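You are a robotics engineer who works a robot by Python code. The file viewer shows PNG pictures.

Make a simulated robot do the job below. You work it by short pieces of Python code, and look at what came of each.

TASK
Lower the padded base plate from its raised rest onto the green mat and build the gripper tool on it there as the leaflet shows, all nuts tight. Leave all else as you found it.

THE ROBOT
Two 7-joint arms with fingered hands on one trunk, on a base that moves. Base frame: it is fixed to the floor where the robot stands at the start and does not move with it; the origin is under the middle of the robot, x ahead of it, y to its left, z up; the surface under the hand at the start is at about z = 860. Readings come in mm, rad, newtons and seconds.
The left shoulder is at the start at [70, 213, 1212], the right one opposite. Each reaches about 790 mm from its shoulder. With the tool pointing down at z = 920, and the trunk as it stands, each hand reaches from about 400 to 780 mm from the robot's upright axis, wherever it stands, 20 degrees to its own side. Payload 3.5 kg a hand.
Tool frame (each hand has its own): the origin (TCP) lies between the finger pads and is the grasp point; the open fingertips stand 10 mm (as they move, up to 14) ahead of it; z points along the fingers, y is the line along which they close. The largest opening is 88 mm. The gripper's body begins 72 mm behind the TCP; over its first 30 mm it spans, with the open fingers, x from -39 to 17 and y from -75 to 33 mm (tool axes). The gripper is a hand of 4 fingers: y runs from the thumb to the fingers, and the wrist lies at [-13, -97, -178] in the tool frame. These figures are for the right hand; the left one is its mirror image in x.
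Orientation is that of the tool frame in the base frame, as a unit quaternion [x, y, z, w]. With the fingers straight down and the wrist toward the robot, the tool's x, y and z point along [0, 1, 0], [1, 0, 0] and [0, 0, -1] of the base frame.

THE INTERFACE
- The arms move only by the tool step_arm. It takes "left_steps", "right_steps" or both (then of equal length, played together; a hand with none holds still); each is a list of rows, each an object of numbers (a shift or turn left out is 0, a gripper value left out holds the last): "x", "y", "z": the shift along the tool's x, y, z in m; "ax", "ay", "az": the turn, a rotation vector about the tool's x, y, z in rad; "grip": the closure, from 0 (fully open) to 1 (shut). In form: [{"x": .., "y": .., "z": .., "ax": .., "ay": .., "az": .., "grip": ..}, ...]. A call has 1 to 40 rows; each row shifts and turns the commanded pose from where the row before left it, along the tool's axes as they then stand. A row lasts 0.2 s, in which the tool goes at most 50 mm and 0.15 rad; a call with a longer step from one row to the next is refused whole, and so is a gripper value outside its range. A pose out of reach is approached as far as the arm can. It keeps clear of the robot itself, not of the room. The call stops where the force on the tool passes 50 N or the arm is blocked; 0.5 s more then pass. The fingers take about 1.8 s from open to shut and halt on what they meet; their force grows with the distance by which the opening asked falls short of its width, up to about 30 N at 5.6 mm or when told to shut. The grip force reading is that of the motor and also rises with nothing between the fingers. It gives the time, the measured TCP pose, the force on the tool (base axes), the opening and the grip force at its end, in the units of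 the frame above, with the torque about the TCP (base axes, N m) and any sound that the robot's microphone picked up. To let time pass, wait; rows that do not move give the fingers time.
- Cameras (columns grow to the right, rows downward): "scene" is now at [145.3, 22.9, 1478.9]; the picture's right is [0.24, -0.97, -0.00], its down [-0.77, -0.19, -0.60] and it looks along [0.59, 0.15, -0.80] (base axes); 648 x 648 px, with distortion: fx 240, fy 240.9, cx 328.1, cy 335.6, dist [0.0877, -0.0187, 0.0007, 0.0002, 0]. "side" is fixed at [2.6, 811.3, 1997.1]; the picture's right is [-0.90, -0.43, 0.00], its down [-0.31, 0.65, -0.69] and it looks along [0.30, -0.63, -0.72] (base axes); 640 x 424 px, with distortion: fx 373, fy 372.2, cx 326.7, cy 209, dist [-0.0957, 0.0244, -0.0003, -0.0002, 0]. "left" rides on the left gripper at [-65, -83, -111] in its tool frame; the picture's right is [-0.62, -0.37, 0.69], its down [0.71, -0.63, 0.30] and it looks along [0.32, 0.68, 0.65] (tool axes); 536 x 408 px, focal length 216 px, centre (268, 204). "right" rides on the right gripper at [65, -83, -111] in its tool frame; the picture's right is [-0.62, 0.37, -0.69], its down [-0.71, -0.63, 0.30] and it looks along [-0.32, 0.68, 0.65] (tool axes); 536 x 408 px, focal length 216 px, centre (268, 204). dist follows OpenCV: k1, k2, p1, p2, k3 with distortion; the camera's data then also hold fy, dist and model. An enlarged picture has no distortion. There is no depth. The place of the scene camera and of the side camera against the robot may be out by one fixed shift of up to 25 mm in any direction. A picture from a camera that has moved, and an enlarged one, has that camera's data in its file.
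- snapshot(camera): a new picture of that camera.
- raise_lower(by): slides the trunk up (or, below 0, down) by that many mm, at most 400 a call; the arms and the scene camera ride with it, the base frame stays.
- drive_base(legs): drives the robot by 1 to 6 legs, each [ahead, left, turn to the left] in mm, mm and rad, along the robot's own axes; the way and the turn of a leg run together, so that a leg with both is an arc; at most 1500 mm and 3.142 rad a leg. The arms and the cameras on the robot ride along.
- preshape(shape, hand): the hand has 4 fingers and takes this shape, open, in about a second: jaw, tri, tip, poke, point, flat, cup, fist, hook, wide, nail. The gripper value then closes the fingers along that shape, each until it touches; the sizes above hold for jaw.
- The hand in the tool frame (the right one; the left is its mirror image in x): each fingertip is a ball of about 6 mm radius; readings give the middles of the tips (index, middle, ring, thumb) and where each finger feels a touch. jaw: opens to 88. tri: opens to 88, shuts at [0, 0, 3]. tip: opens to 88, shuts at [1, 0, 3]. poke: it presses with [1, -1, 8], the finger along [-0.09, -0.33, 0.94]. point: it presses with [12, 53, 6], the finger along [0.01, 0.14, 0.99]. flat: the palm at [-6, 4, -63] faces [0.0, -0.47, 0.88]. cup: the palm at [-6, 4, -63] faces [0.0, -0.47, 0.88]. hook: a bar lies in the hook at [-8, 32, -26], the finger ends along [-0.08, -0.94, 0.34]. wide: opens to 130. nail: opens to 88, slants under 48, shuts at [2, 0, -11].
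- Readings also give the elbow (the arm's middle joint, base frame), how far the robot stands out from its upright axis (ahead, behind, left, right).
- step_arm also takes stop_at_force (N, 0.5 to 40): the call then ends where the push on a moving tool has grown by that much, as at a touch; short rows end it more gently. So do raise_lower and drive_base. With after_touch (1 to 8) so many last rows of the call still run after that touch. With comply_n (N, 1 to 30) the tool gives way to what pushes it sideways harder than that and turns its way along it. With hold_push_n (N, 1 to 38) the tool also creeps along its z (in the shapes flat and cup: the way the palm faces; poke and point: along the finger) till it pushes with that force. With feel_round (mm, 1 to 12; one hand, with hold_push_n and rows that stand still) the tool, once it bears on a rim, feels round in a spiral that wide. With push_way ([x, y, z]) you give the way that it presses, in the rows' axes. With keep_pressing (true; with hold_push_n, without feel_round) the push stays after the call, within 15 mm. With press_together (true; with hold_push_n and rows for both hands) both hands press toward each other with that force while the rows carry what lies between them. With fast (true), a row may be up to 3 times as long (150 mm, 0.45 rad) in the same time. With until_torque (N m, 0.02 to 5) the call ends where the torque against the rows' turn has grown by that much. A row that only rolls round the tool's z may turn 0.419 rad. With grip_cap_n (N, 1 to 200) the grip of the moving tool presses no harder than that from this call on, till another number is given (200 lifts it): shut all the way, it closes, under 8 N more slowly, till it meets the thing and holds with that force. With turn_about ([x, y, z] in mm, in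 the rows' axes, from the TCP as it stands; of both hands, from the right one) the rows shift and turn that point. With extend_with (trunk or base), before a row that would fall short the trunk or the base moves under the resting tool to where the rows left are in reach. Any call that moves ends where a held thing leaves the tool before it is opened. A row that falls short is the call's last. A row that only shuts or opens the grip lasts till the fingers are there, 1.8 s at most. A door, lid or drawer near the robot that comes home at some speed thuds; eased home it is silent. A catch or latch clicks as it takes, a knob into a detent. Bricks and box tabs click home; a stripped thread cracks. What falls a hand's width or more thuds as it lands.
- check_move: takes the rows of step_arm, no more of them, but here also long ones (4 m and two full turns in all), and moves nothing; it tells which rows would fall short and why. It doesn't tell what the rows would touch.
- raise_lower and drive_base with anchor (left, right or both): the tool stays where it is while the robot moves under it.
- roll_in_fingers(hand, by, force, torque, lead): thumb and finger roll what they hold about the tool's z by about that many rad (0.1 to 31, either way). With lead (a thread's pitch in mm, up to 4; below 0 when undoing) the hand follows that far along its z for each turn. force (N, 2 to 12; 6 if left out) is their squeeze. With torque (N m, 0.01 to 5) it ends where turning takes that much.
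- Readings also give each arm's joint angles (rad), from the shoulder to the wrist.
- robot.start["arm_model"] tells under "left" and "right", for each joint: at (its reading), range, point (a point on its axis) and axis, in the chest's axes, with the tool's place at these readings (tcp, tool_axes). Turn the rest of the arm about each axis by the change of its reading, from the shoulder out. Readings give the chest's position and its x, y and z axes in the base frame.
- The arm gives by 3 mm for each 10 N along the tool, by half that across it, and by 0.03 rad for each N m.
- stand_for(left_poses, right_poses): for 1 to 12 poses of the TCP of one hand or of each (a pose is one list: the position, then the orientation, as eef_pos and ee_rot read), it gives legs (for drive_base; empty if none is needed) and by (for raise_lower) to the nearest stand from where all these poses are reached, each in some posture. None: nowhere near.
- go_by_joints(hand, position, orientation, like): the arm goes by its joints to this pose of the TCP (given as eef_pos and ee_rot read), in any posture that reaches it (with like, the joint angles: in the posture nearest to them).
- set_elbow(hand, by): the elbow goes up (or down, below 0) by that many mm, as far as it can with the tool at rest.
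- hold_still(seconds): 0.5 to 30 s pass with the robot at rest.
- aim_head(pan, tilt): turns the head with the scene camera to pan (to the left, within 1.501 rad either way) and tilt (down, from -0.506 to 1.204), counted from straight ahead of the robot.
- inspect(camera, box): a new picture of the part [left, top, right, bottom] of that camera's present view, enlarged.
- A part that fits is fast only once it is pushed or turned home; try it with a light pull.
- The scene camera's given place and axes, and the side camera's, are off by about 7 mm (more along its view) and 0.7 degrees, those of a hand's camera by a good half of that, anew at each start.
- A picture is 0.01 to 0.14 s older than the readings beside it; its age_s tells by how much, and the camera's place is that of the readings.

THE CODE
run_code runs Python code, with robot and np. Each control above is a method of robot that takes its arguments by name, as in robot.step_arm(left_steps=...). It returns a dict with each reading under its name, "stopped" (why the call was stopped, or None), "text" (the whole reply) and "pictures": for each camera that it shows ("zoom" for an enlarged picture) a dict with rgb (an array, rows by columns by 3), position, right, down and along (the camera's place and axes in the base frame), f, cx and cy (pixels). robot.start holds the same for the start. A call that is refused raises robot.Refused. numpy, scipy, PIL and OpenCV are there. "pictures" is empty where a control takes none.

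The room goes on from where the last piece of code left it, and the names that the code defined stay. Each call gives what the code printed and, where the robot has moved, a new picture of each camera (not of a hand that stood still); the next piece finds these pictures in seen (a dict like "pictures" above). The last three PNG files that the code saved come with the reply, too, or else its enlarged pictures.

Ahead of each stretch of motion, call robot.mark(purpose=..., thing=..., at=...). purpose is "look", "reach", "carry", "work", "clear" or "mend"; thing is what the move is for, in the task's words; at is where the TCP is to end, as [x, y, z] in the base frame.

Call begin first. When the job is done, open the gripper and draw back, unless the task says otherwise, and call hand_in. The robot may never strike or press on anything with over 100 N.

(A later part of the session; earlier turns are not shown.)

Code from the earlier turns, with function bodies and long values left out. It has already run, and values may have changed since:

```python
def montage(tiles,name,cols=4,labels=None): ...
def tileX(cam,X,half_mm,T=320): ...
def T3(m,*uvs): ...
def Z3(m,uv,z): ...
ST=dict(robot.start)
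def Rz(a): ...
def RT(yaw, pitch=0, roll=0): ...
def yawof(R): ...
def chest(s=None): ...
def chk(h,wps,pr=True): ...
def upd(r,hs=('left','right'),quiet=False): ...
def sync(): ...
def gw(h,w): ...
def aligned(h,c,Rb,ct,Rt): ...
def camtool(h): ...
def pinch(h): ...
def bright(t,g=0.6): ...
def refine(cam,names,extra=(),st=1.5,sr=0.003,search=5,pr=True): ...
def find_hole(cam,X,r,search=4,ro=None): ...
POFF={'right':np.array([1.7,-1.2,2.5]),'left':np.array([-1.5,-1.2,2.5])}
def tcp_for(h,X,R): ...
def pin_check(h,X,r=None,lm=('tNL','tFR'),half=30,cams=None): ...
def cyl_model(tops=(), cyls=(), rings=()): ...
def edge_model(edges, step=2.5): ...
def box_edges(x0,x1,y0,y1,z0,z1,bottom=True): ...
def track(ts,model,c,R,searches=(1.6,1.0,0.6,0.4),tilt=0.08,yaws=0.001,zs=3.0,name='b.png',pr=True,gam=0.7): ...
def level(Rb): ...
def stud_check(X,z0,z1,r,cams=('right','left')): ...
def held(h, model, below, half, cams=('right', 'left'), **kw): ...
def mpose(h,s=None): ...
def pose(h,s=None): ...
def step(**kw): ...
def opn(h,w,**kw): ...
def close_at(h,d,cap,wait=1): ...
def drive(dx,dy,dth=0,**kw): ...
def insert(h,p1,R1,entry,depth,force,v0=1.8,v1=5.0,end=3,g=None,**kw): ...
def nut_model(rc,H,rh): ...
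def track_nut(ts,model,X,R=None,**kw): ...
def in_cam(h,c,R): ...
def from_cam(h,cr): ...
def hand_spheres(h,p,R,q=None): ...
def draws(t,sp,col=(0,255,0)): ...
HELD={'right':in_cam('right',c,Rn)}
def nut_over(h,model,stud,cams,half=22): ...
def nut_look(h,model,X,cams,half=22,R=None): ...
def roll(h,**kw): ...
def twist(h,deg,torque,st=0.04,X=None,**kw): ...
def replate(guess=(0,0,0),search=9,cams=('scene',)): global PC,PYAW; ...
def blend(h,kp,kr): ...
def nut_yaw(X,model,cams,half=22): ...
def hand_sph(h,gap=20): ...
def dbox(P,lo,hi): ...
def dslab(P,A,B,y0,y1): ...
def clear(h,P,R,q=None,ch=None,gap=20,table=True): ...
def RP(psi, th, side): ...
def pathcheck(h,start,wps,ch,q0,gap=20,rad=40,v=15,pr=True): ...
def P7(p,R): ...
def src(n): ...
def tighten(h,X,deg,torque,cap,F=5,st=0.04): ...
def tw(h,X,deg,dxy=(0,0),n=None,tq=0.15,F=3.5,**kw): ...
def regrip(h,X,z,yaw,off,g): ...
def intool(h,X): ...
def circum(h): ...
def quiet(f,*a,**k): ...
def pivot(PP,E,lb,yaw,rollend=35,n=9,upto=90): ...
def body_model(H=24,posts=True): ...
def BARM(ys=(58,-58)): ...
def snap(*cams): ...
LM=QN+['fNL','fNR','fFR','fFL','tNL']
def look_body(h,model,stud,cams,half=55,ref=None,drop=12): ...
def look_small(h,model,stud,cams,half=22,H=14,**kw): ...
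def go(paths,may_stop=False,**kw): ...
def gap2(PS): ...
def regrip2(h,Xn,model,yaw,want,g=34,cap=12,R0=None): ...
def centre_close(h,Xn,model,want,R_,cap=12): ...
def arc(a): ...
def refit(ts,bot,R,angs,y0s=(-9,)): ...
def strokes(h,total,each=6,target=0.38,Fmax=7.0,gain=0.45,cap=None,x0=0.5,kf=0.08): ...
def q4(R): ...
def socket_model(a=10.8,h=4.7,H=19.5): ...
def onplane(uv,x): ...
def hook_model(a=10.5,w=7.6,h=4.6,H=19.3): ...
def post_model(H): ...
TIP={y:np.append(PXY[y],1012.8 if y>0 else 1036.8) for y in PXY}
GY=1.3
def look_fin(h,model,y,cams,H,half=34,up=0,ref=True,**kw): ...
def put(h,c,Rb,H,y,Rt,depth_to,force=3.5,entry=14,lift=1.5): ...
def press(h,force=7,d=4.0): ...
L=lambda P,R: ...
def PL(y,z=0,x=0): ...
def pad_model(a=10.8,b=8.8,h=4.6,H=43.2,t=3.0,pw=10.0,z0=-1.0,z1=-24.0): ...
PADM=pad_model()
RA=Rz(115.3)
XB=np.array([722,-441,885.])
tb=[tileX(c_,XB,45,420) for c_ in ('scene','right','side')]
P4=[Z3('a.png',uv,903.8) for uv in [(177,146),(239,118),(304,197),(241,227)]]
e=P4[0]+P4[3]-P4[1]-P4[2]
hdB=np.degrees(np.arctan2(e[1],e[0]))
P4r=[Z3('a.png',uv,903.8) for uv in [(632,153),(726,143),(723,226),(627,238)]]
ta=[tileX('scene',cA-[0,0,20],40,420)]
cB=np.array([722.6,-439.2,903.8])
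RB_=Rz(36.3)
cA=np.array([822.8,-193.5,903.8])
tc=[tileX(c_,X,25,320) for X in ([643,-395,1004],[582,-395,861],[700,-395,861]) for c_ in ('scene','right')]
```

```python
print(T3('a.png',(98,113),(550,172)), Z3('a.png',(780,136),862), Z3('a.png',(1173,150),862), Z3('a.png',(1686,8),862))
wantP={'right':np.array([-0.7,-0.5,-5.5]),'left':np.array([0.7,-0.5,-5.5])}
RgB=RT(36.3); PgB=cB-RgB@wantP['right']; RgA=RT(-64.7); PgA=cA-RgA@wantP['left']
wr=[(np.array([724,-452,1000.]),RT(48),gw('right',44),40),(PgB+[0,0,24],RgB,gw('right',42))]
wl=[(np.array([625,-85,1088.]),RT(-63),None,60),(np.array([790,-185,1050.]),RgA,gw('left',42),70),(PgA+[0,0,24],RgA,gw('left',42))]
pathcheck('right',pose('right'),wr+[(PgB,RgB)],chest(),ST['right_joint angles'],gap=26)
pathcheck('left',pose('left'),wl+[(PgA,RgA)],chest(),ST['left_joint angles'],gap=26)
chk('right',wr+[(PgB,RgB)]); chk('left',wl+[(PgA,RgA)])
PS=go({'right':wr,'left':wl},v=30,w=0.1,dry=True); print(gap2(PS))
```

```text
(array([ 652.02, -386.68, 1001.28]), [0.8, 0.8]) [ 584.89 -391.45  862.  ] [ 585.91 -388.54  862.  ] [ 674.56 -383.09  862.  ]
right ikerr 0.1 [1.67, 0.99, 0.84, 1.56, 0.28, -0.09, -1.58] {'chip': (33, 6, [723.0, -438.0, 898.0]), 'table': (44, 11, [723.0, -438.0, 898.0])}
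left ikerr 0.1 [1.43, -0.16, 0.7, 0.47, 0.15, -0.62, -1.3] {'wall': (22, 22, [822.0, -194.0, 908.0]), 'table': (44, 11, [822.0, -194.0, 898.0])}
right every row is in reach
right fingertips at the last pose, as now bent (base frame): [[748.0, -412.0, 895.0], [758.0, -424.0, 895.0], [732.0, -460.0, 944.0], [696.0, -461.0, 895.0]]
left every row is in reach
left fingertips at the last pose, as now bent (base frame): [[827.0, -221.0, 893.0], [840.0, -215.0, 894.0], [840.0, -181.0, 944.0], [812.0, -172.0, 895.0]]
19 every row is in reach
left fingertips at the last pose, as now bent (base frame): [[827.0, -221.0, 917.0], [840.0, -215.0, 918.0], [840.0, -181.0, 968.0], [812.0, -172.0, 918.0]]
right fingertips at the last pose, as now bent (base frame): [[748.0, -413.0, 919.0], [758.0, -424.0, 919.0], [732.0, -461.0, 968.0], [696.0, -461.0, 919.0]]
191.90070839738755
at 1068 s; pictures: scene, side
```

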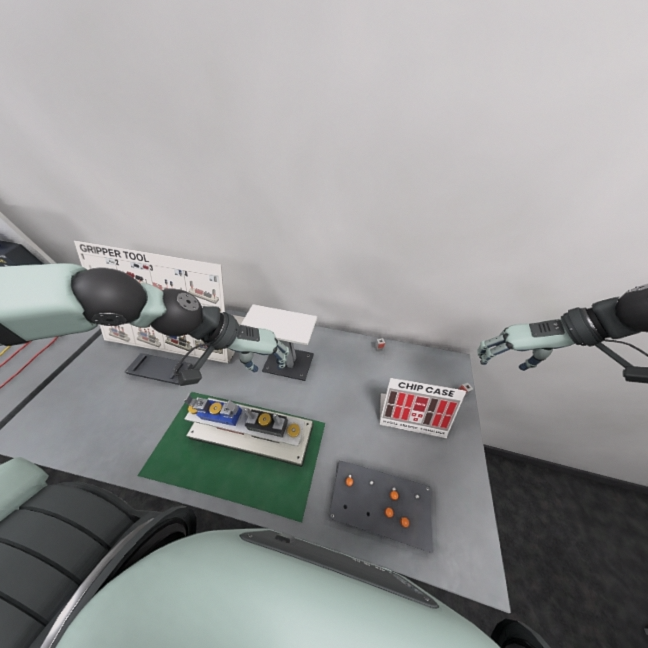

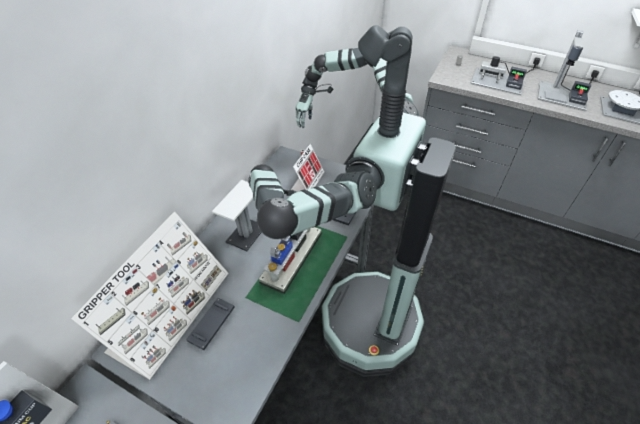

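```python
go({'right':wr,'left':wl},v=30,w=0.1)
snap('left','right')
def hand_fit(h,model,c0,R0,up=-15,half=38,name='b.png',tilt=0.01,zs=2,searches=(3.5,2.5,1.6,1.0,0.6,0.4),yaws=0.05):
    p,R=pose(h)
    # predict through the hand camera's own frame
    cp=pinch(h)+R@(R.T@(c0-p)-POFF[h])
    ts=[tileX(h,cp+[0,0,up],half,420)]
    c,Rb=track(ts,model,cp,R0,searches=searches,tilt=tilt,yaws=yaws,zs=zs,name=name)
    print(h,'in tool',intool(h,c).round(2)); return c,Rb
cB1,RB1=hand_fit('right',PADM,cB,RB_)
cA1,RA1=hand_fit('left',PADM,cA,RA,name='c.png')
```

```text
t=1073.0 stopped=None
 right p=[ 724.8 -439.9  921.1] yaw=36.25 zax=[-0.0035, 0.0063] F=[-0.2, -0.1, -0.9] M=[0.03, 0.01, 0.0] w=43.0 gf=0.0
 left p=[ 824.7 -193.2  921.7] yaw=-64.71 zax=[-0.0052, 0.005] F=[-0.1, -0.1, -0.4] M=[-0.03, -0.01, 0.02] w=41.1 gf=0.1
track c [722.84, -437.59, 904.63] axis [-0.0032, 0.0008] yaw 35.56 inl 124 / 130 med 0.06
right in tool [ 2.57 -1.85 17.67]
track c [822.56, -192.4, 902.79] axis [-0.0036, -0.0006] yaw 115.31 inl 131 / 132 med 0.08
left in tool [-1.93 -0.36 17.57]
at 1073 s; pictures: scene, right, left, side, b.png, c.png
```

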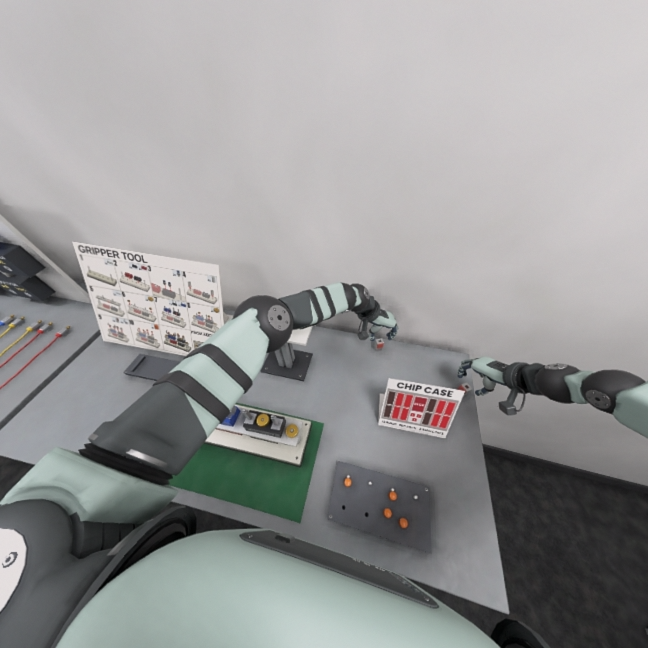

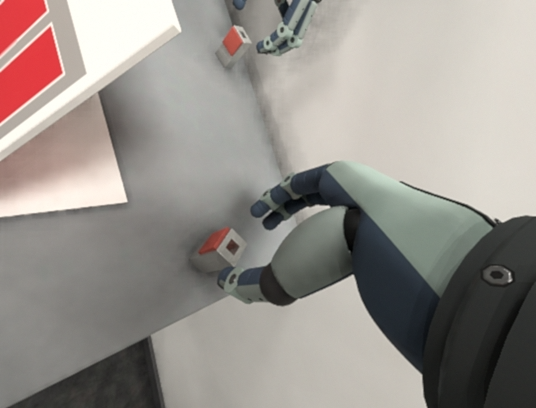

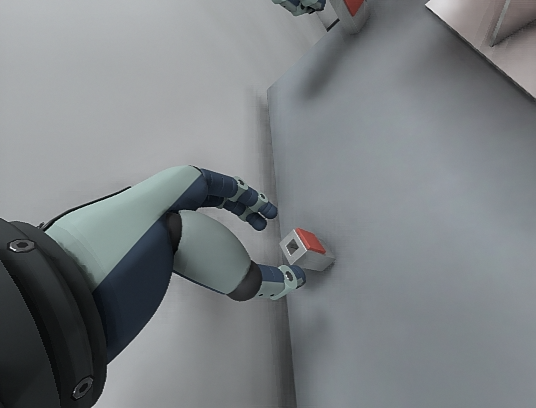

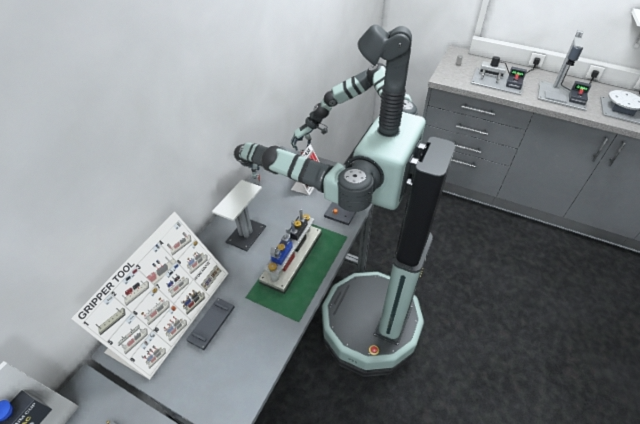

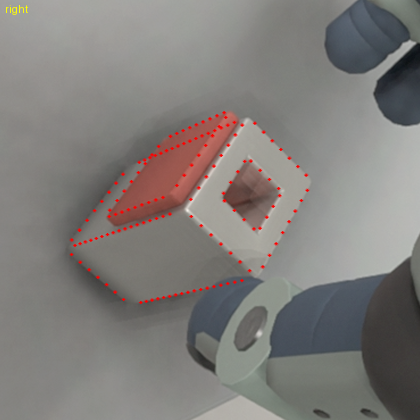

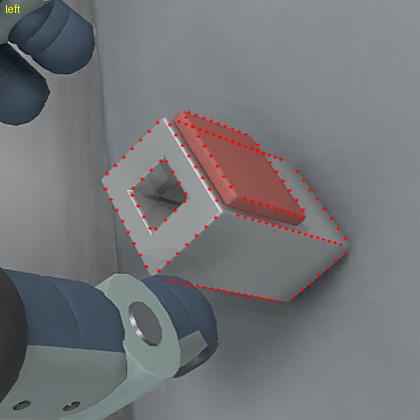

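```python
W={}
for h,c_,Rg in (('right',cB1,RT(35.8)),('left',cA1,RT(-64.7))):
    p,R=mpose(h); d=R@(intool(h,c_)-wantP[h]); print(h,d.round(2),(pose(h)[0]-p).round(2))
    W[h]=[(p+[d[0],d[1],-7],Rg,None,4),(p+d+[0,0,0.8],Rg,None)]
go(W,v=9,w=0.05,acc=2,stop_at_force=5)
snap('left','right')
cB2,RB2=hand_fit('right',PADM,cB,RB_)
cA2,RA2=hand_fit('left',PADM,cA,RA,name='c.png')
print(ST['right_fingertips'],ST['left_fingertips'])
```

```text
right [ -3.11   1.99 -23.15] [0. 0. 0.]
left [ -2.44  -1.13 -23.07] [0. 0. 0.]
t=1075.3 stopped=None
 right p=[ 720.8 -438.2  899.2] yaw=35.84 zax=[-0.0053, 0.0072] F=[0.1, -0.6, 0.7] M=[0.0, 0.0, 0.01] w=43.0 gf=0.0
 left p=[ 821.4 -197.1  898.8] yaw=-64.71 zax=[-0.0072, 0.0045] F=[-0.2, -0.3, -0.3] M=[0.0, 0.01, -0.01] w=41.1 gf=0.1
track c [723.64, -437.96, 902.8] axis [-0.0029, 0.0033] yaw 35.41 inl 127 / 128 med 0.08
right in tool [-0.84 -0.08 -4.45]
track c [821.28, -192.75, 904.06] axis [-0.005, -0.0002] yaw 115.63 inl 122 / 123 med 0.07
left in tool [ 1.8  -1.29 -5.28]
[[6.7, 27.1, 3.0], [-7.9, 26.9, 3.1], [-20.6, -5.9, -46.7], [-0.1, -28.1, 2.4]] [[-6.8, 26.7, 3.2], [5.8, 27.5, 3.4], [20.7, -6.3, -46.5], [0.6, -27.1, 2.3]]
at 1075 s; pictures: scene, right, left, side, b.png, c.png
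```

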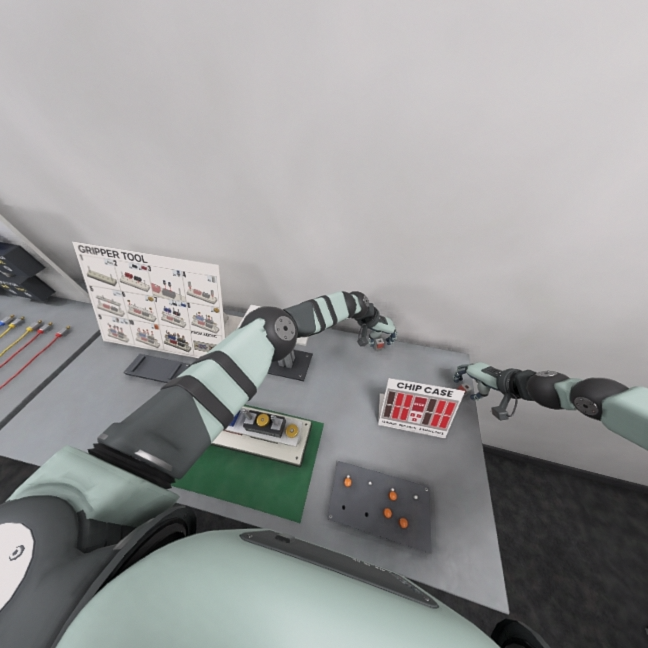

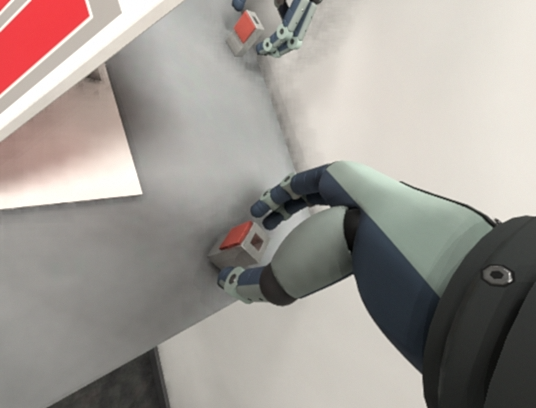

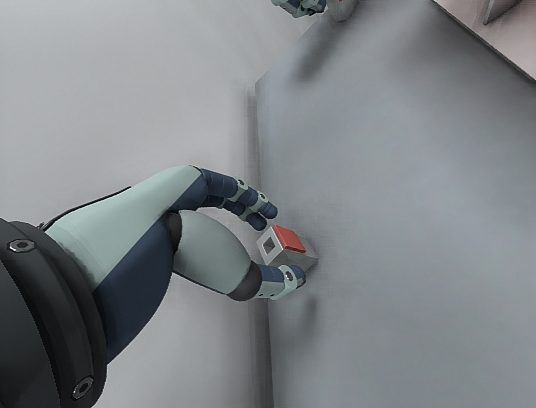

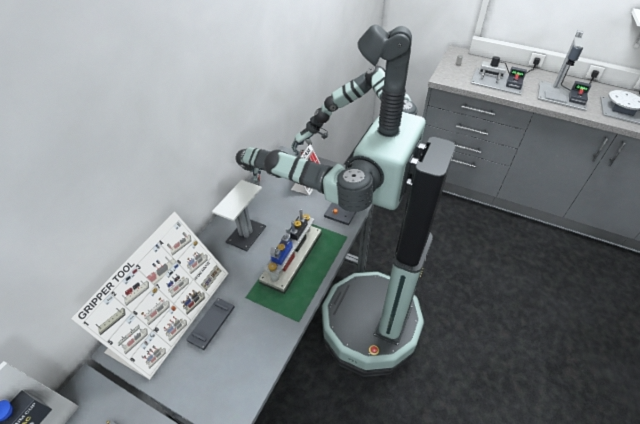

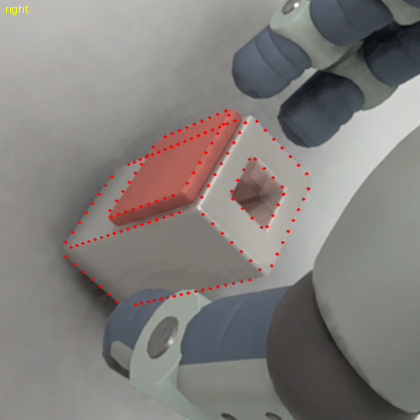

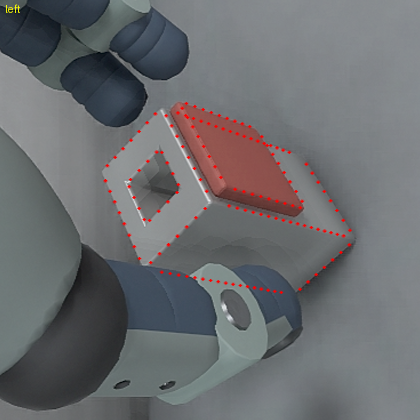

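```python
rows={}
for h,d in (('right',np.array([0,0.3,1.0])),('left',np.array([1.6,-0.7,0.3]))):
    rows[h+'_steps']=[dict(x=d[0]/1000,y=d[1]/1000,z=d[2]/1000),{'grip':1.0},{'x':0}]
robot.mark(purpose='reach',thing='padded fingers',at=PgA.tolist())
upd(step(**rows,grip_cap_n=12))
print(ST['right_fingertips'],ST['left_fingertips'])
snap('left','right')
cB3,RB3=hand_fit('right',PADM,cB,RB_,tilt=0.04); HELD['right']=in_cam('right',cB3,RB3)
cA3,RA3=hand_fit('left',PADM,cA,RA,name='c.png',tilt=0.04); HELD['left']=in_cam('left',cA3,RA3)
pr_,Rr_=pose('right'); pl_,Rl_=pose('left')
wr=[(pr_+[2,-4,60],Rr_,None,30),(np.array([722,-440,1070.]),RT(42),None,50),(np.array([685,-372,1090.]),RT(42),None)]
wl=[(pl_+[-3,0,70],Rl_,None,30),(np.array([785,-195,1060.]),RT(-55),None,60),(np.array([680,-165,1100.]),RT(-12),None)]
pathcheck('right',pose('right'),wr,chest(),ST['right_joint angles'],gap=16)
pathcheck('left',pose('left'),wl,chest(),ST['left_joint angles'],gap=16)
PS=go({'right':wr,'left':wl},v=30,w=0.1,dry=True); print(gap2(PS))
```

```text
t=1077.6 stopped=None
 left p=[ 821.5 -194.7  898.3] yaw=-64.71 zax=[-0.0072, 0.0045] F=[-0.5, 0.4, 0.0] M=[-0.01, 0.01, 0.0] w=17.1 gf=11.9
 right p=[ 721.9 -438.4  899.8] yaw=35.74 zax=[-0.0053, 0.0072] F=[0.6, 0.1, 0.6] M=[-0.01, 0.02, 0.02] w=17.3 gf=12.4
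  [left_mean force] [0.02, 0.19, -0.14]
  [left_touch] [[-7.7, 9.6, 3.0], [8.3, 9.7, 2.4], None, [0.1, -12.1, 1.8]]
  [right_mean force] [-0.01, 0.02, -0.02]
  [right_touch] [[7.7, 10.1, 2.8], [-7.1, 10.6, 3.2], None, [-0.2, -12.1, 2.4]]
[[6.7, 14.6, 3.3], [-7.4, 14.1, 2.7], [-21.4, -5.4, -52.4], [0.1, -16.1, 2.4]] [[-8.0, 13.1, 3.1], [8.1, 13.7, 2.5], [21.1, -6.2, -52.1], [0.2, -17.0, 1.0]]
track c [722.11, -436.42, 903.17] axis [0.0049, 0.0051] yaw 36.91 inl 115 / 118 med 0.06
right in tool [-0.84 -0.73 -4.94]
track c [823.35, -193.24, 904.4] axis [-0.0265, -0.0203] yaw 114.79 inl 111 / 118 med 0.08
left in tool [ 0.46 -0.41 -5.89]
right ikerr 0.1 [2.23, 1.06, 0.94, 1.98, 0.76, -0.15, -1.33] {'chip': (34, 6, [722.0, -438.0, 901.0])}
left ikerr 0.0 [2.28, 0.09, 1.03, 1.91, 0.92, 0.12, 0.02] {'wall': (23, 22, [822.0, -195.0, 901.0])}
17 every row is in reach
left fingertips at the last pose, as now bent (base frame): [[690.0, -175.0, 1097.0], [695.0, -160.0, 1097.0], [677.0, -143.0, 1152.0], [664.0, -161.0, 1098.0]]
right fingertips at the last pose, as now bent (base frame): [[690.0, -357.0, 1086.0], [700.0, -367.0, 1086.0], [694.0, -391.0, 1141.0], [673.0, -382.0, 1087.0]]
127.55955937091807
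at 1078 s; pictures: scene, right, left, side, b.png, c.png
```

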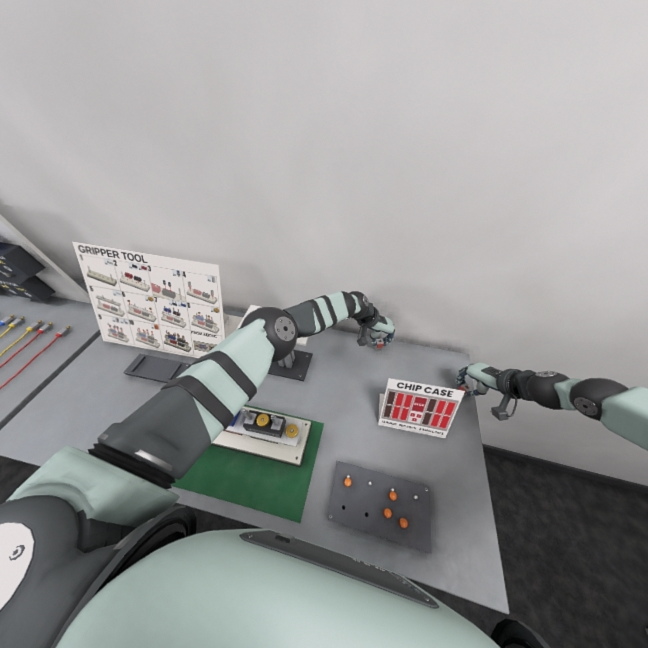

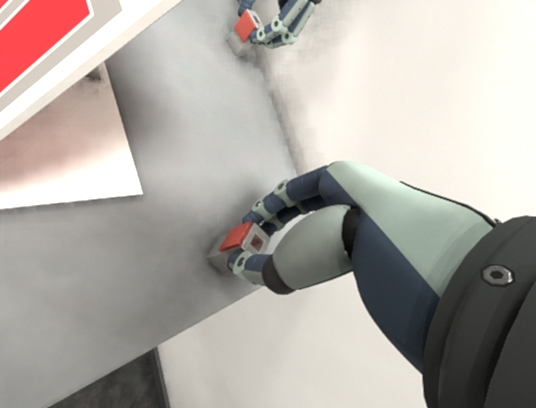

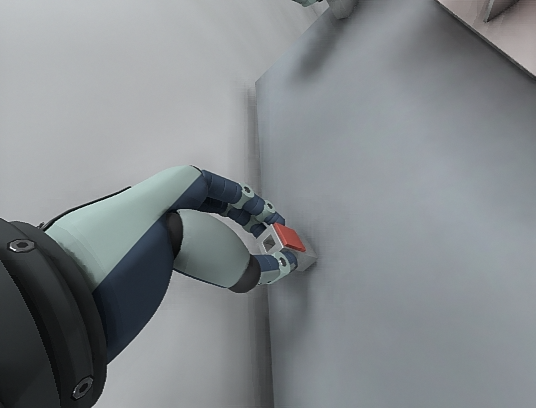

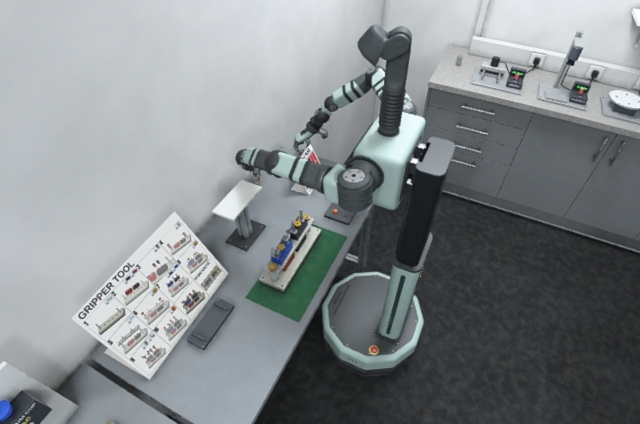

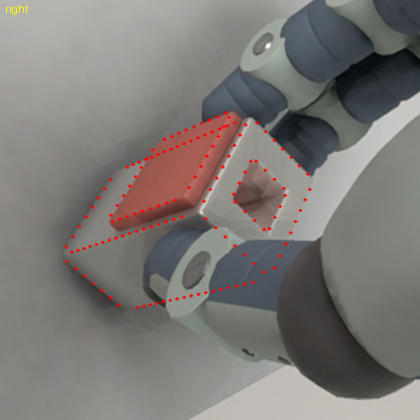

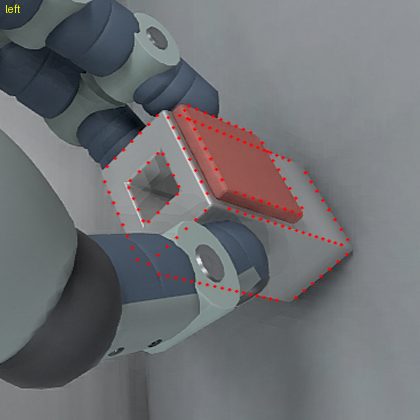

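```python
robot.mark(purpose='carry',thing='padded fingers',at=[482.4,74.4,1023])
go({'right':wr,'left':wl},v=30,w=0.1)
assert ST['left_grip_width']>12 and ST['right_grip_width']>12
snap('left','right')
for h,n in (('right','b.png'),('left','c.png')):
    c,Rb=from_cam(h,HELD[h]); ts=[tileX(h,c-[0,0,15],38,420)]
    c,Rb=track(ts,PADM,c,Rb,searches=(2.5,1.6,1.0,0.6,0.4),tilt=0.05,yaws=0.05,zs=2,name=n); HELD[h]=in_cam(h,c,Rb); print(h,intool(h,c).round(2))
    assert c[2]-43.2>1040 or h=='right'
drive(-185,232)
print(ST['left_joint angles'],ST['right_joint angles'])
```

```text
t=1082.1 stopped=None
 right p=[ 684.9 -370.6 1089.6] yaw=41.95 zax=[-0.0018, 0.0008] F=[0.0, -0.5, -1.0] M=[-0.02, -0.05, 0.0] w=16.7 gf=12.1
 left p=[ 678.7 -165.9 1097.7] yaw=-11.93 zax=[0.0, 0.0] F=[0.0, -0.3, -1.2] M=[0.03, 0.0, 0.01] w=16.8 gf=12.0
  [left_touch] [[-7.2, 10.4, 4.1], [6.7, 10.0, 3.9], None, [0.4, -12.1, 2.4]]
  [right_touch] [[8.4, 10.1, 3.1], [-7.4, 11.1, 2.3], None, [0.7, -12.5, 2.8]]
track c [685.28, -369.94, 1093.94] axis [-0.0322, 0.031] yaw 39.69 inl 105 / 116 med 0.08
right [ 0.09 -1.04 -5.06]
track c [676.95, -162.43, 1105.17] axis [0.0076, -0.0216] yaw 166.88 inl 107 / 110 med 0.10
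left [ 0.48 -0.63 -5.89]
t=1084.7 stopped=None
 left p=[ 492.2   67.  1100.4] yaw=-12.02 zax=[0.0028, -0.0003] F=[-0.6, 0.7, -0.4] M=[0.0, -0.02, 0.0] w=16.8 gf=12.0
 right p=[ 498.6 -140.2 1088.9] yaw=41.59 zax=[0.0018, -0.0008] F=[-0.4, 0.5, -0.9] M=[0.01, -0.01, 0.02] w=17.2 gf=12.2
  [left_touch] [[-7.2, 10.2, 3.7], [7.0, 10.0, 3.1], None, [0.0, -12.2, 2.7]]
  [right_touch] [[8.1, 10.3, 2.2], [-8.5, 11.1, 4.1], None, [1.0, -11.0, 1.6]]
base [14.3, 87.9, -0.002] trunk [-827.0, 13.0]
[2.271, 0.096, 1.054, 1.916, 0.946, 0.134, 0.028] [2.232, 1.058, 0.934, 1.983, 0.759, -0.143, -1.323]
at 1085 s; pictures: scene, right, left, side, b.png, c.png
```

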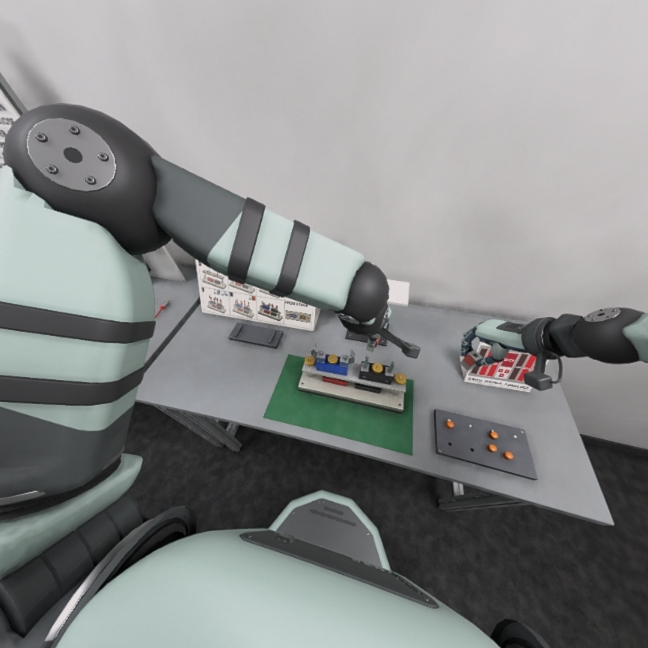

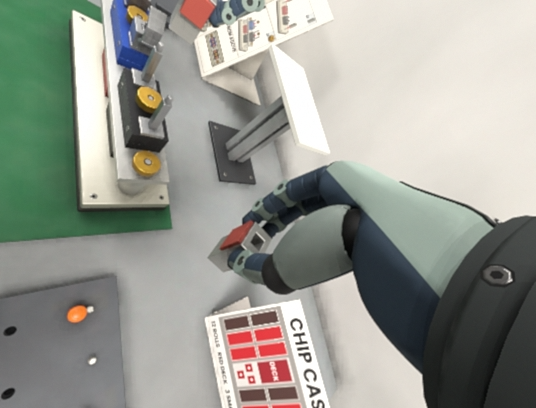

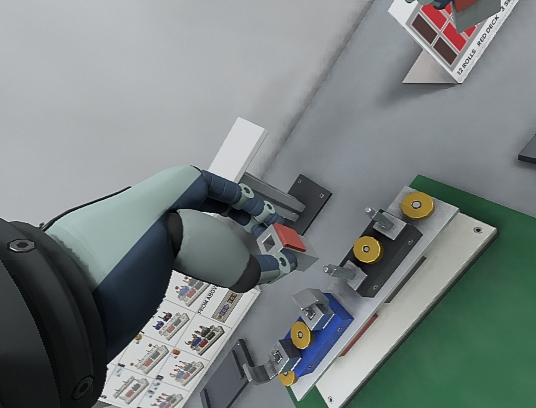

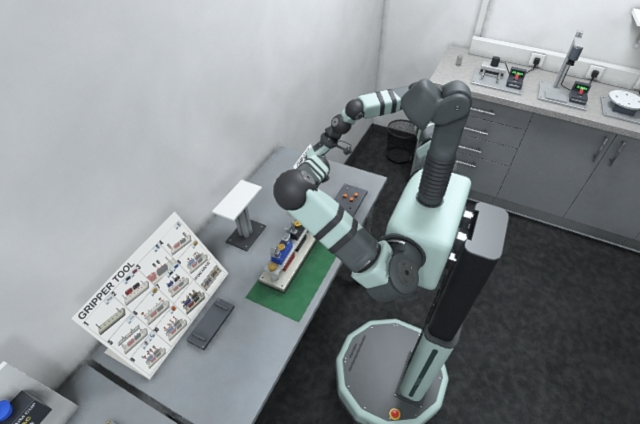

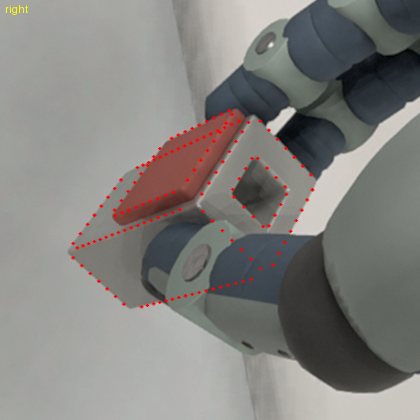

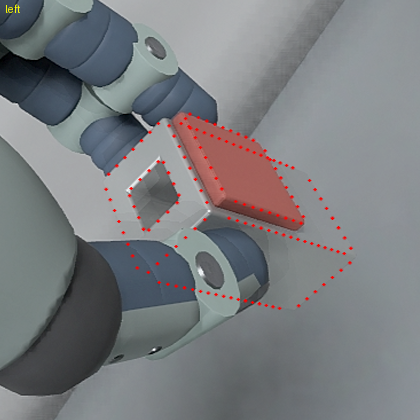

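```python
snap('left'); refine('left',LM)
c,Rb=from_cam('left',HELD['left']); ts=[tileX('left',c-[0,0,15],38,420)]
c,Rb=track(ts,PADM,c,Rb,searches=(2.5,1.6,1.0,0.6,0.4),tilt=0.04,yaws=0.05,zs=2); HELD['left']=in_cam('left',c,Rb)
p1,R1=aligned('left',c-43.2*Rb[:,2],Rb,TIP[-27]+[0,0,5],Rz(GY+180)); print(p1,yawof(R1),R1[:,2])
go({'left':[(p1+[1,-1,10],R1,None,6),(p1,R1,None)]},v=10,w=0.06,acc=2)
c,Rb,ts=look_fin('left',PADM,-27,('left','right','scene','side'),43.2,half=42,up=-22)
```

```text
refine left [-0.5, 0.3, 0.6] [0.0, -0.03, -0.04] n 4 max 0.12
track c [490.94, 69.01, 1105.51] axis [0.0062, -0.0134] yaw 166.67 inl 119 / 121 med 0.09
[ 484.22   72.77 1079.93] 2.809322346255696 [ 0.01 -0.01 -1.  ]
t=1086.7 stopped=None
 left p=[ 484.4   72.3 1079.6] yaw=2.52 zax=[0.0074, -0.0126] F=[0.1, -1.2, -0.6] M=[-0.01, -0.02, -0.02] w=16.8 gf=12.4
  [left_touch] [[-6.3, 9.2, 3.1], [6.7, 10.2, 3.4], None, [0.4, -12.4, 2.3]]
refine left [0.8, -0.0, -0.1] [-0.1, -0.02, -0.14] n 6 max 0.19
refine right [-1.4, -1.1, 1.1] [-0.14, 0.17, 0.0] n 6 max 0.13
refine scene [0.2, 0.0, -0.2] [0.0, -0.0, 0.03] n 3 max 0.01
refine side [1.5, 2.1, 1.6] [-0.02, 0.06, -0.08] n 5 max 0.19
from hand [ 483.25   74.31 1084.4 ]
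track c [483.54, 74.26, 1084.68] axis [0.0067, -0.0099] yaw -179.81 inl 317 / 374 med 0.13
bottom [ 483.25   74.69 1041.48] off [0.81 0.24 4.68]
at 1087 s; pictures: scene, left, side, b.png
```

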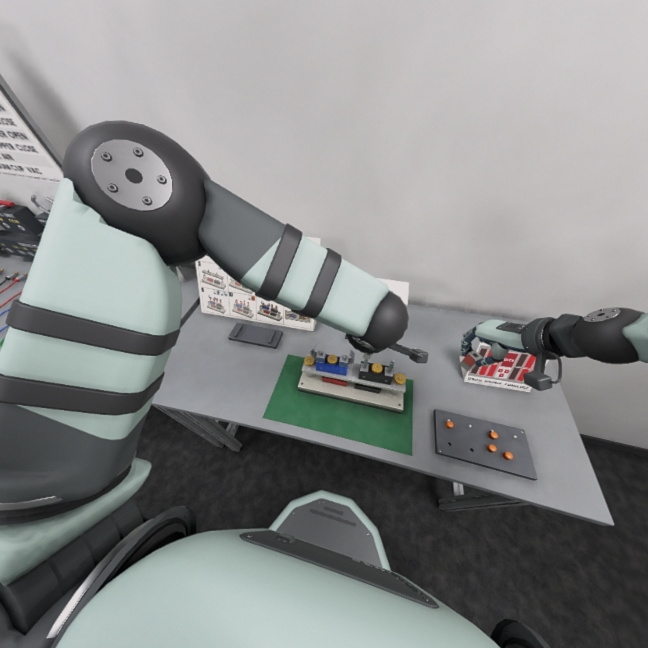

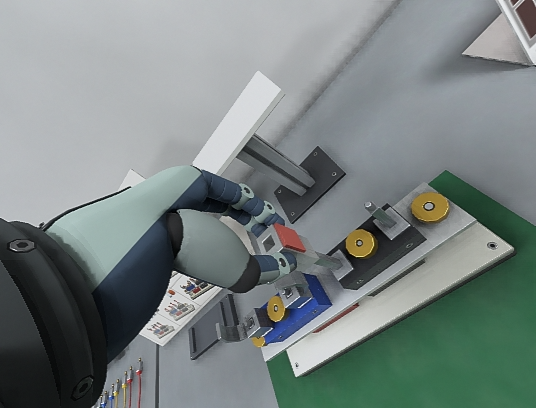

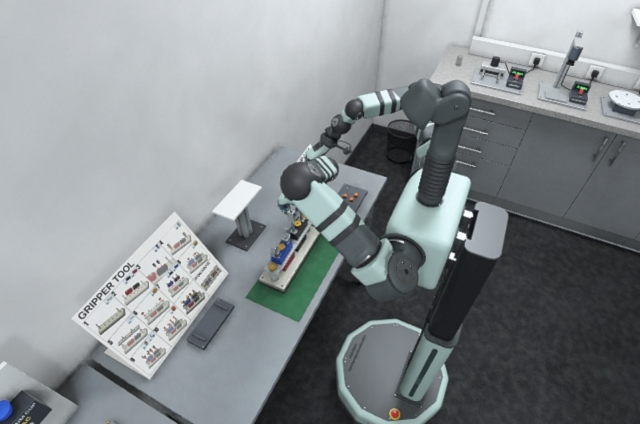

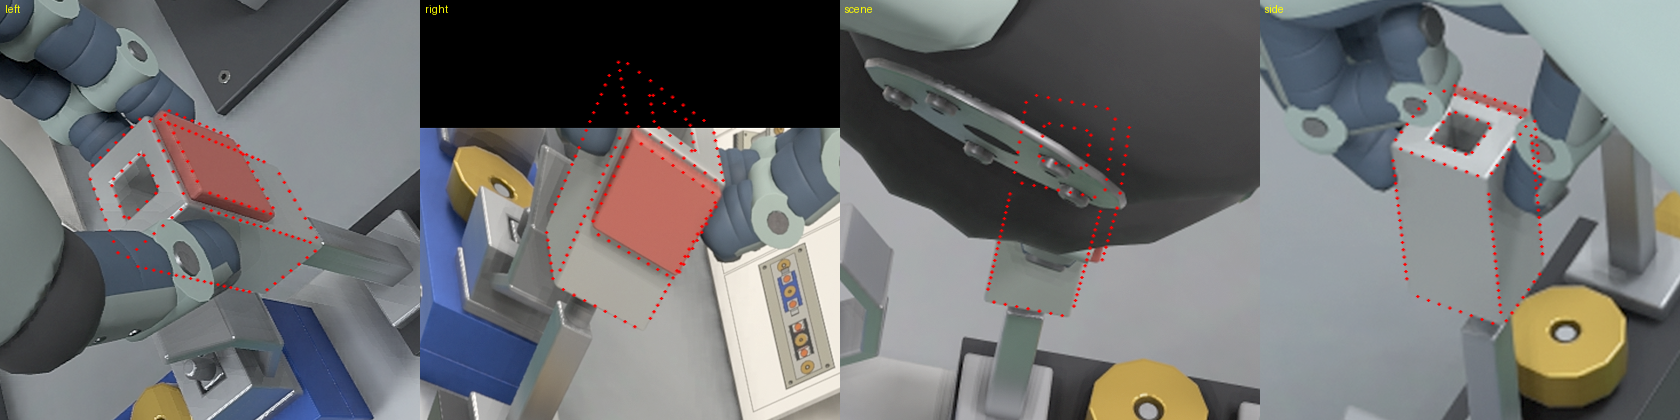

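```python
r=put('left',c,Rb,43.2,-27,Rz(GY+180),985.3)
c,Rb,ts=look_fin('left',PADM,-27,('left','right','side'),43.2,half=42,up=-22)
```

```text
shift [-1.03  0.16  0.03]
t=1092.5 stopped=stopped in row 25 (left hand): the force on the tool changed by as much as was asked; the commanded pose now lies on the row's line, as far along as the tool got
 left p=[ 483.6   71.5 1023.3] yaw=3.50 zax=[0.019, -0.0206] F=[0.4, 0.2, 0.6] M=[-0.04, -0.04, -0.01] w=13.9 gf=11.7
  [left_touch] [[-5.7, 9.3, 2.8], [6.9, 9.2, 7.1], None, [0.4, -13.0, 2.0]]
went down 56.5 of 58.7
heard None
refine left [0.7, 0.7, 0.4] [-0.15, -0.04, -0.11] n 6 max 0.16
refine right [-1.4, -1.3, 1.1] [-0.13, 0.16, -0.0] n 6 max 0.14
refine side [2.0, 2.4, 2.0] [-0.03, 0.09, -0.08] n 5 max 0.23
from hand [ 483.21   73.41 1028.75]
track c [482.85, 73.55, 1028.73] axis [0.0195, -0.0123] yaw -178.89 inl 287 / 326 med 0.10
bottom [482.01  74.08 985.54] off [ -0.43  -0.37 -51.26]
at 1092 s; pictures: scene, right, left, side, b.png
```

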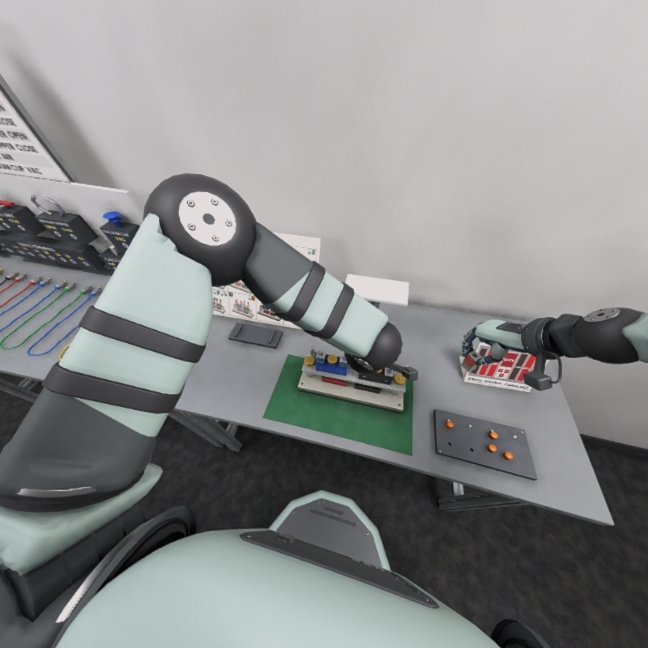

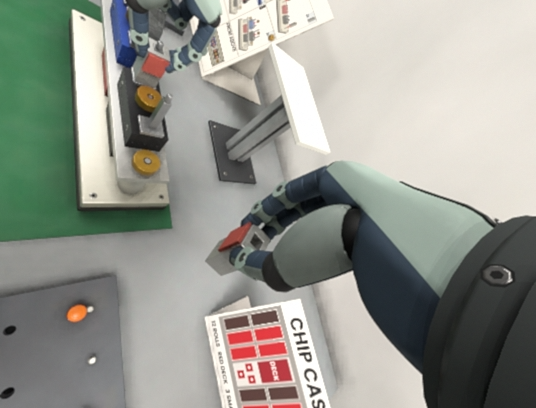

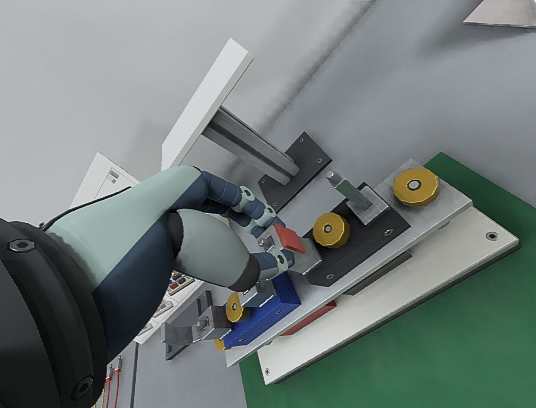

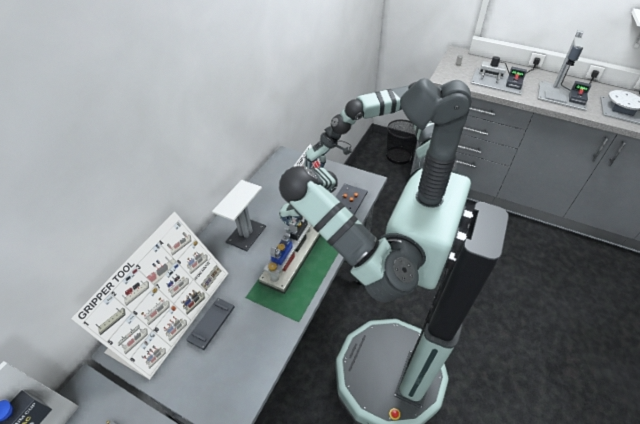

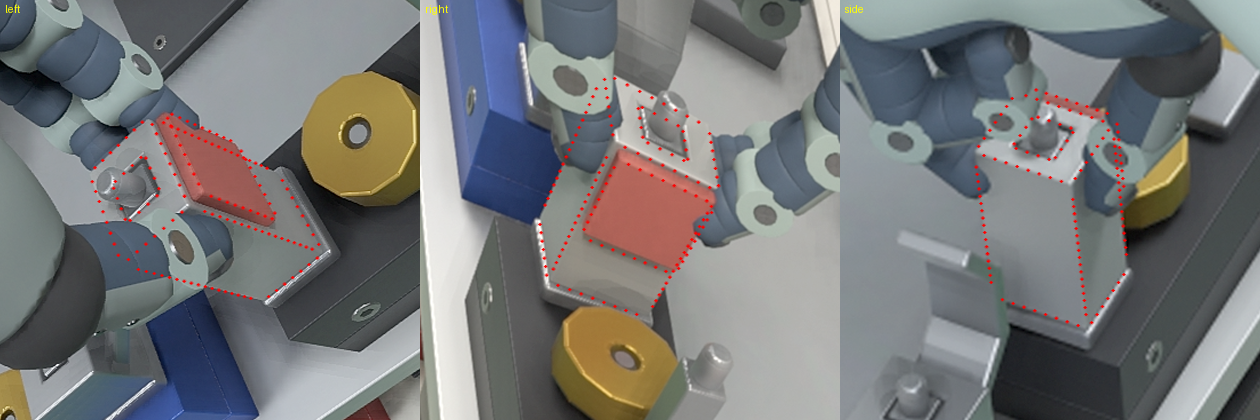

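```python
c,Rb=from_cam('right',HELD['right']); ts=[tileX('right',c-[0,0,15],38,420)]
c,Rb=track(ts,PADM,c,Rb,searches=(3.5,2.5,1.6,1.0,0.6,0.4),tilt=0.06,yaws=0.05,zs=2,name='c.png'); HELD['right']=in_cam('right',c,Rb); print(intool('right',c))
p1,R1=aligned('right',c-43.2*Rb[:,2],Rb,TIP[-89]+[0,0,5],Rz(GY)); print(p1,yawof(R1),R1[:,2])
p,R=pose('left'); PARK=np.array([470,335,1085.])
wl=[(p+[0,0,45],R,None,14),(np.array([478,200,1085.]),RT(-35),None,50),(PARK,RT(-62),None)]
pr_,Rr_=pose('right')
wr=[(p1+[2,-25,12],R1,None,14),(p1,R1,None)]
pathcheck('left',(p,R),wl,chest(),ST['left_joint angles'],gap=24)
PS=go({'left':wl,'right':wr},v=30,w=0.1,dry=True); print(gap2(PS))
```

```text
track c [498.97, -140.18, 1094.21] axis [0.0403, 0.0926] yaw 38.18 inl 105 / 113 med 0.08
[-0.42 -0.4  -4.72]
[ 483.87   13.14 1079.7 ] 4.607058518742748 [ 0.09  0.05 -0.99]
left ikerr 0.1 [2.45, 1.07, 0.6, 1.93, 0.61, -0.46, -1.68] {'tool': (12, 14, [484.0, 72.0, 1026.0])}
16 every row is in reach
left fingertips at the last pose, as now bent (base frame): [[470.0, 324.0, 1081.0], [482.0, 329.0, 1082.0], [487.0, 348.0, 1139.0], [464.0, 347.0, 1082.0]]
right fingertips at the last pose, as now bent (base frame): [[495.0, 21.0, 1078.0], [496.0, 6.0, 1077.0], [477.0, -11.0, 1133.0], [471.0, 13.0, 1077.0]]
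89.45497707122661
at 1092 s; pictures: scene, side, c.png
```

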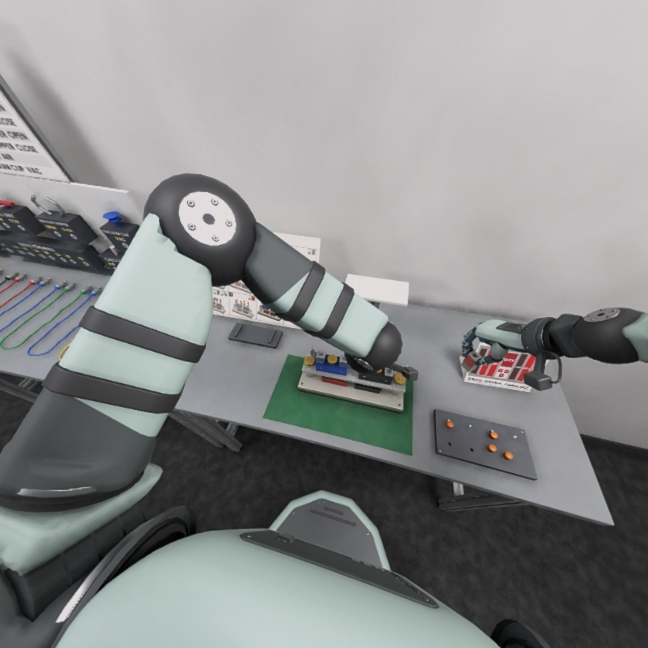

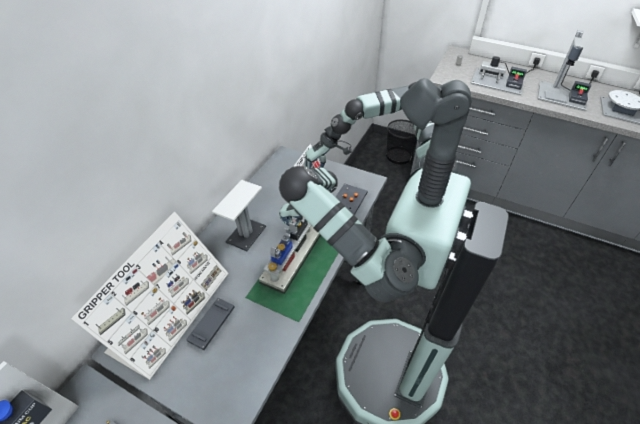

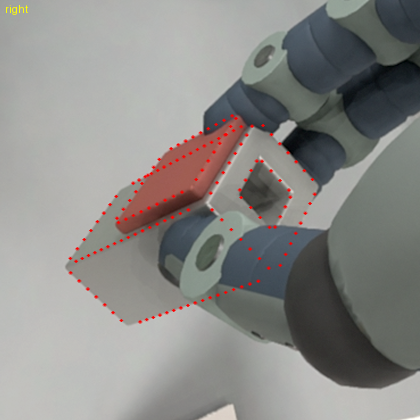

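```python
robot.mark(purpose='clear',thing='first padded finger',at=PARK.tolist())
opn('left',38)
robot.mark(purpose='carry',thing='second padded finger',at=[483.7,12.7,1023])
p,R=pose('left'); wl[0]=(p+[0,0,45],R,None,14)
go({'left':wl,'right':wr},v=32,w=0.11)
c,Rb,ts=look_fin('right',PADM,-89,('right','left','scene','side'),43.2,half=42,up=-22,tilt=0.08)
print(intool('right',c))
```

```text
t=1098.1 stopped=None
 left p=[ 471.7  335.3 1084.8] yaw=-61.87 zax=[0.001, -0.0039] F=[-0.3, -0.3, -0.2] M=[0.02, -0.02, 0.01] w=36.6 gf=0.1
 right p=[ 484.    13.  1078.7] yaw=4.85 zax=[0.0885, 0.0462] F=[-0.2, 0.0, 0.4] M=[0.0, -0.05, 0.01] w=12.8 gf=11.8
  [right_touch] [[7.7, 8.4, 3.5], [-6.0, 10.5, 6.0], None, [0.3, -12.4, 2.9]]
refine right [0.3, -0.2, 0.0] [-0.07, -0.04, 0.13] n 5 max 0.14
refine left [0.1, 0.7, 0.0] [0.05, 0.05, -0.07] n 6 max 0.14
refine scene [0.1, -0.2, -0.4] [0.03, -0.01, 0.02] n 7 max 0.22
refine side [1.4, 2.1, 0.2] [-0.05, 0.05, -0.05] n 5 max 0.23
from hand [ 483.39   13.34 1083.94]
track c [482.75, 12.93, 1084.16] axis [-0.0122, 0.0143] yaw 4.91 inl 393 / 440 med 0.10
bottom [ 483.28   12.31 1040.97] off [-0.43 -0.36  4.17]
[-0.74 -1.06 -5.03]
at 1098 s; pictures: scene, right, left, side, b.png
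```

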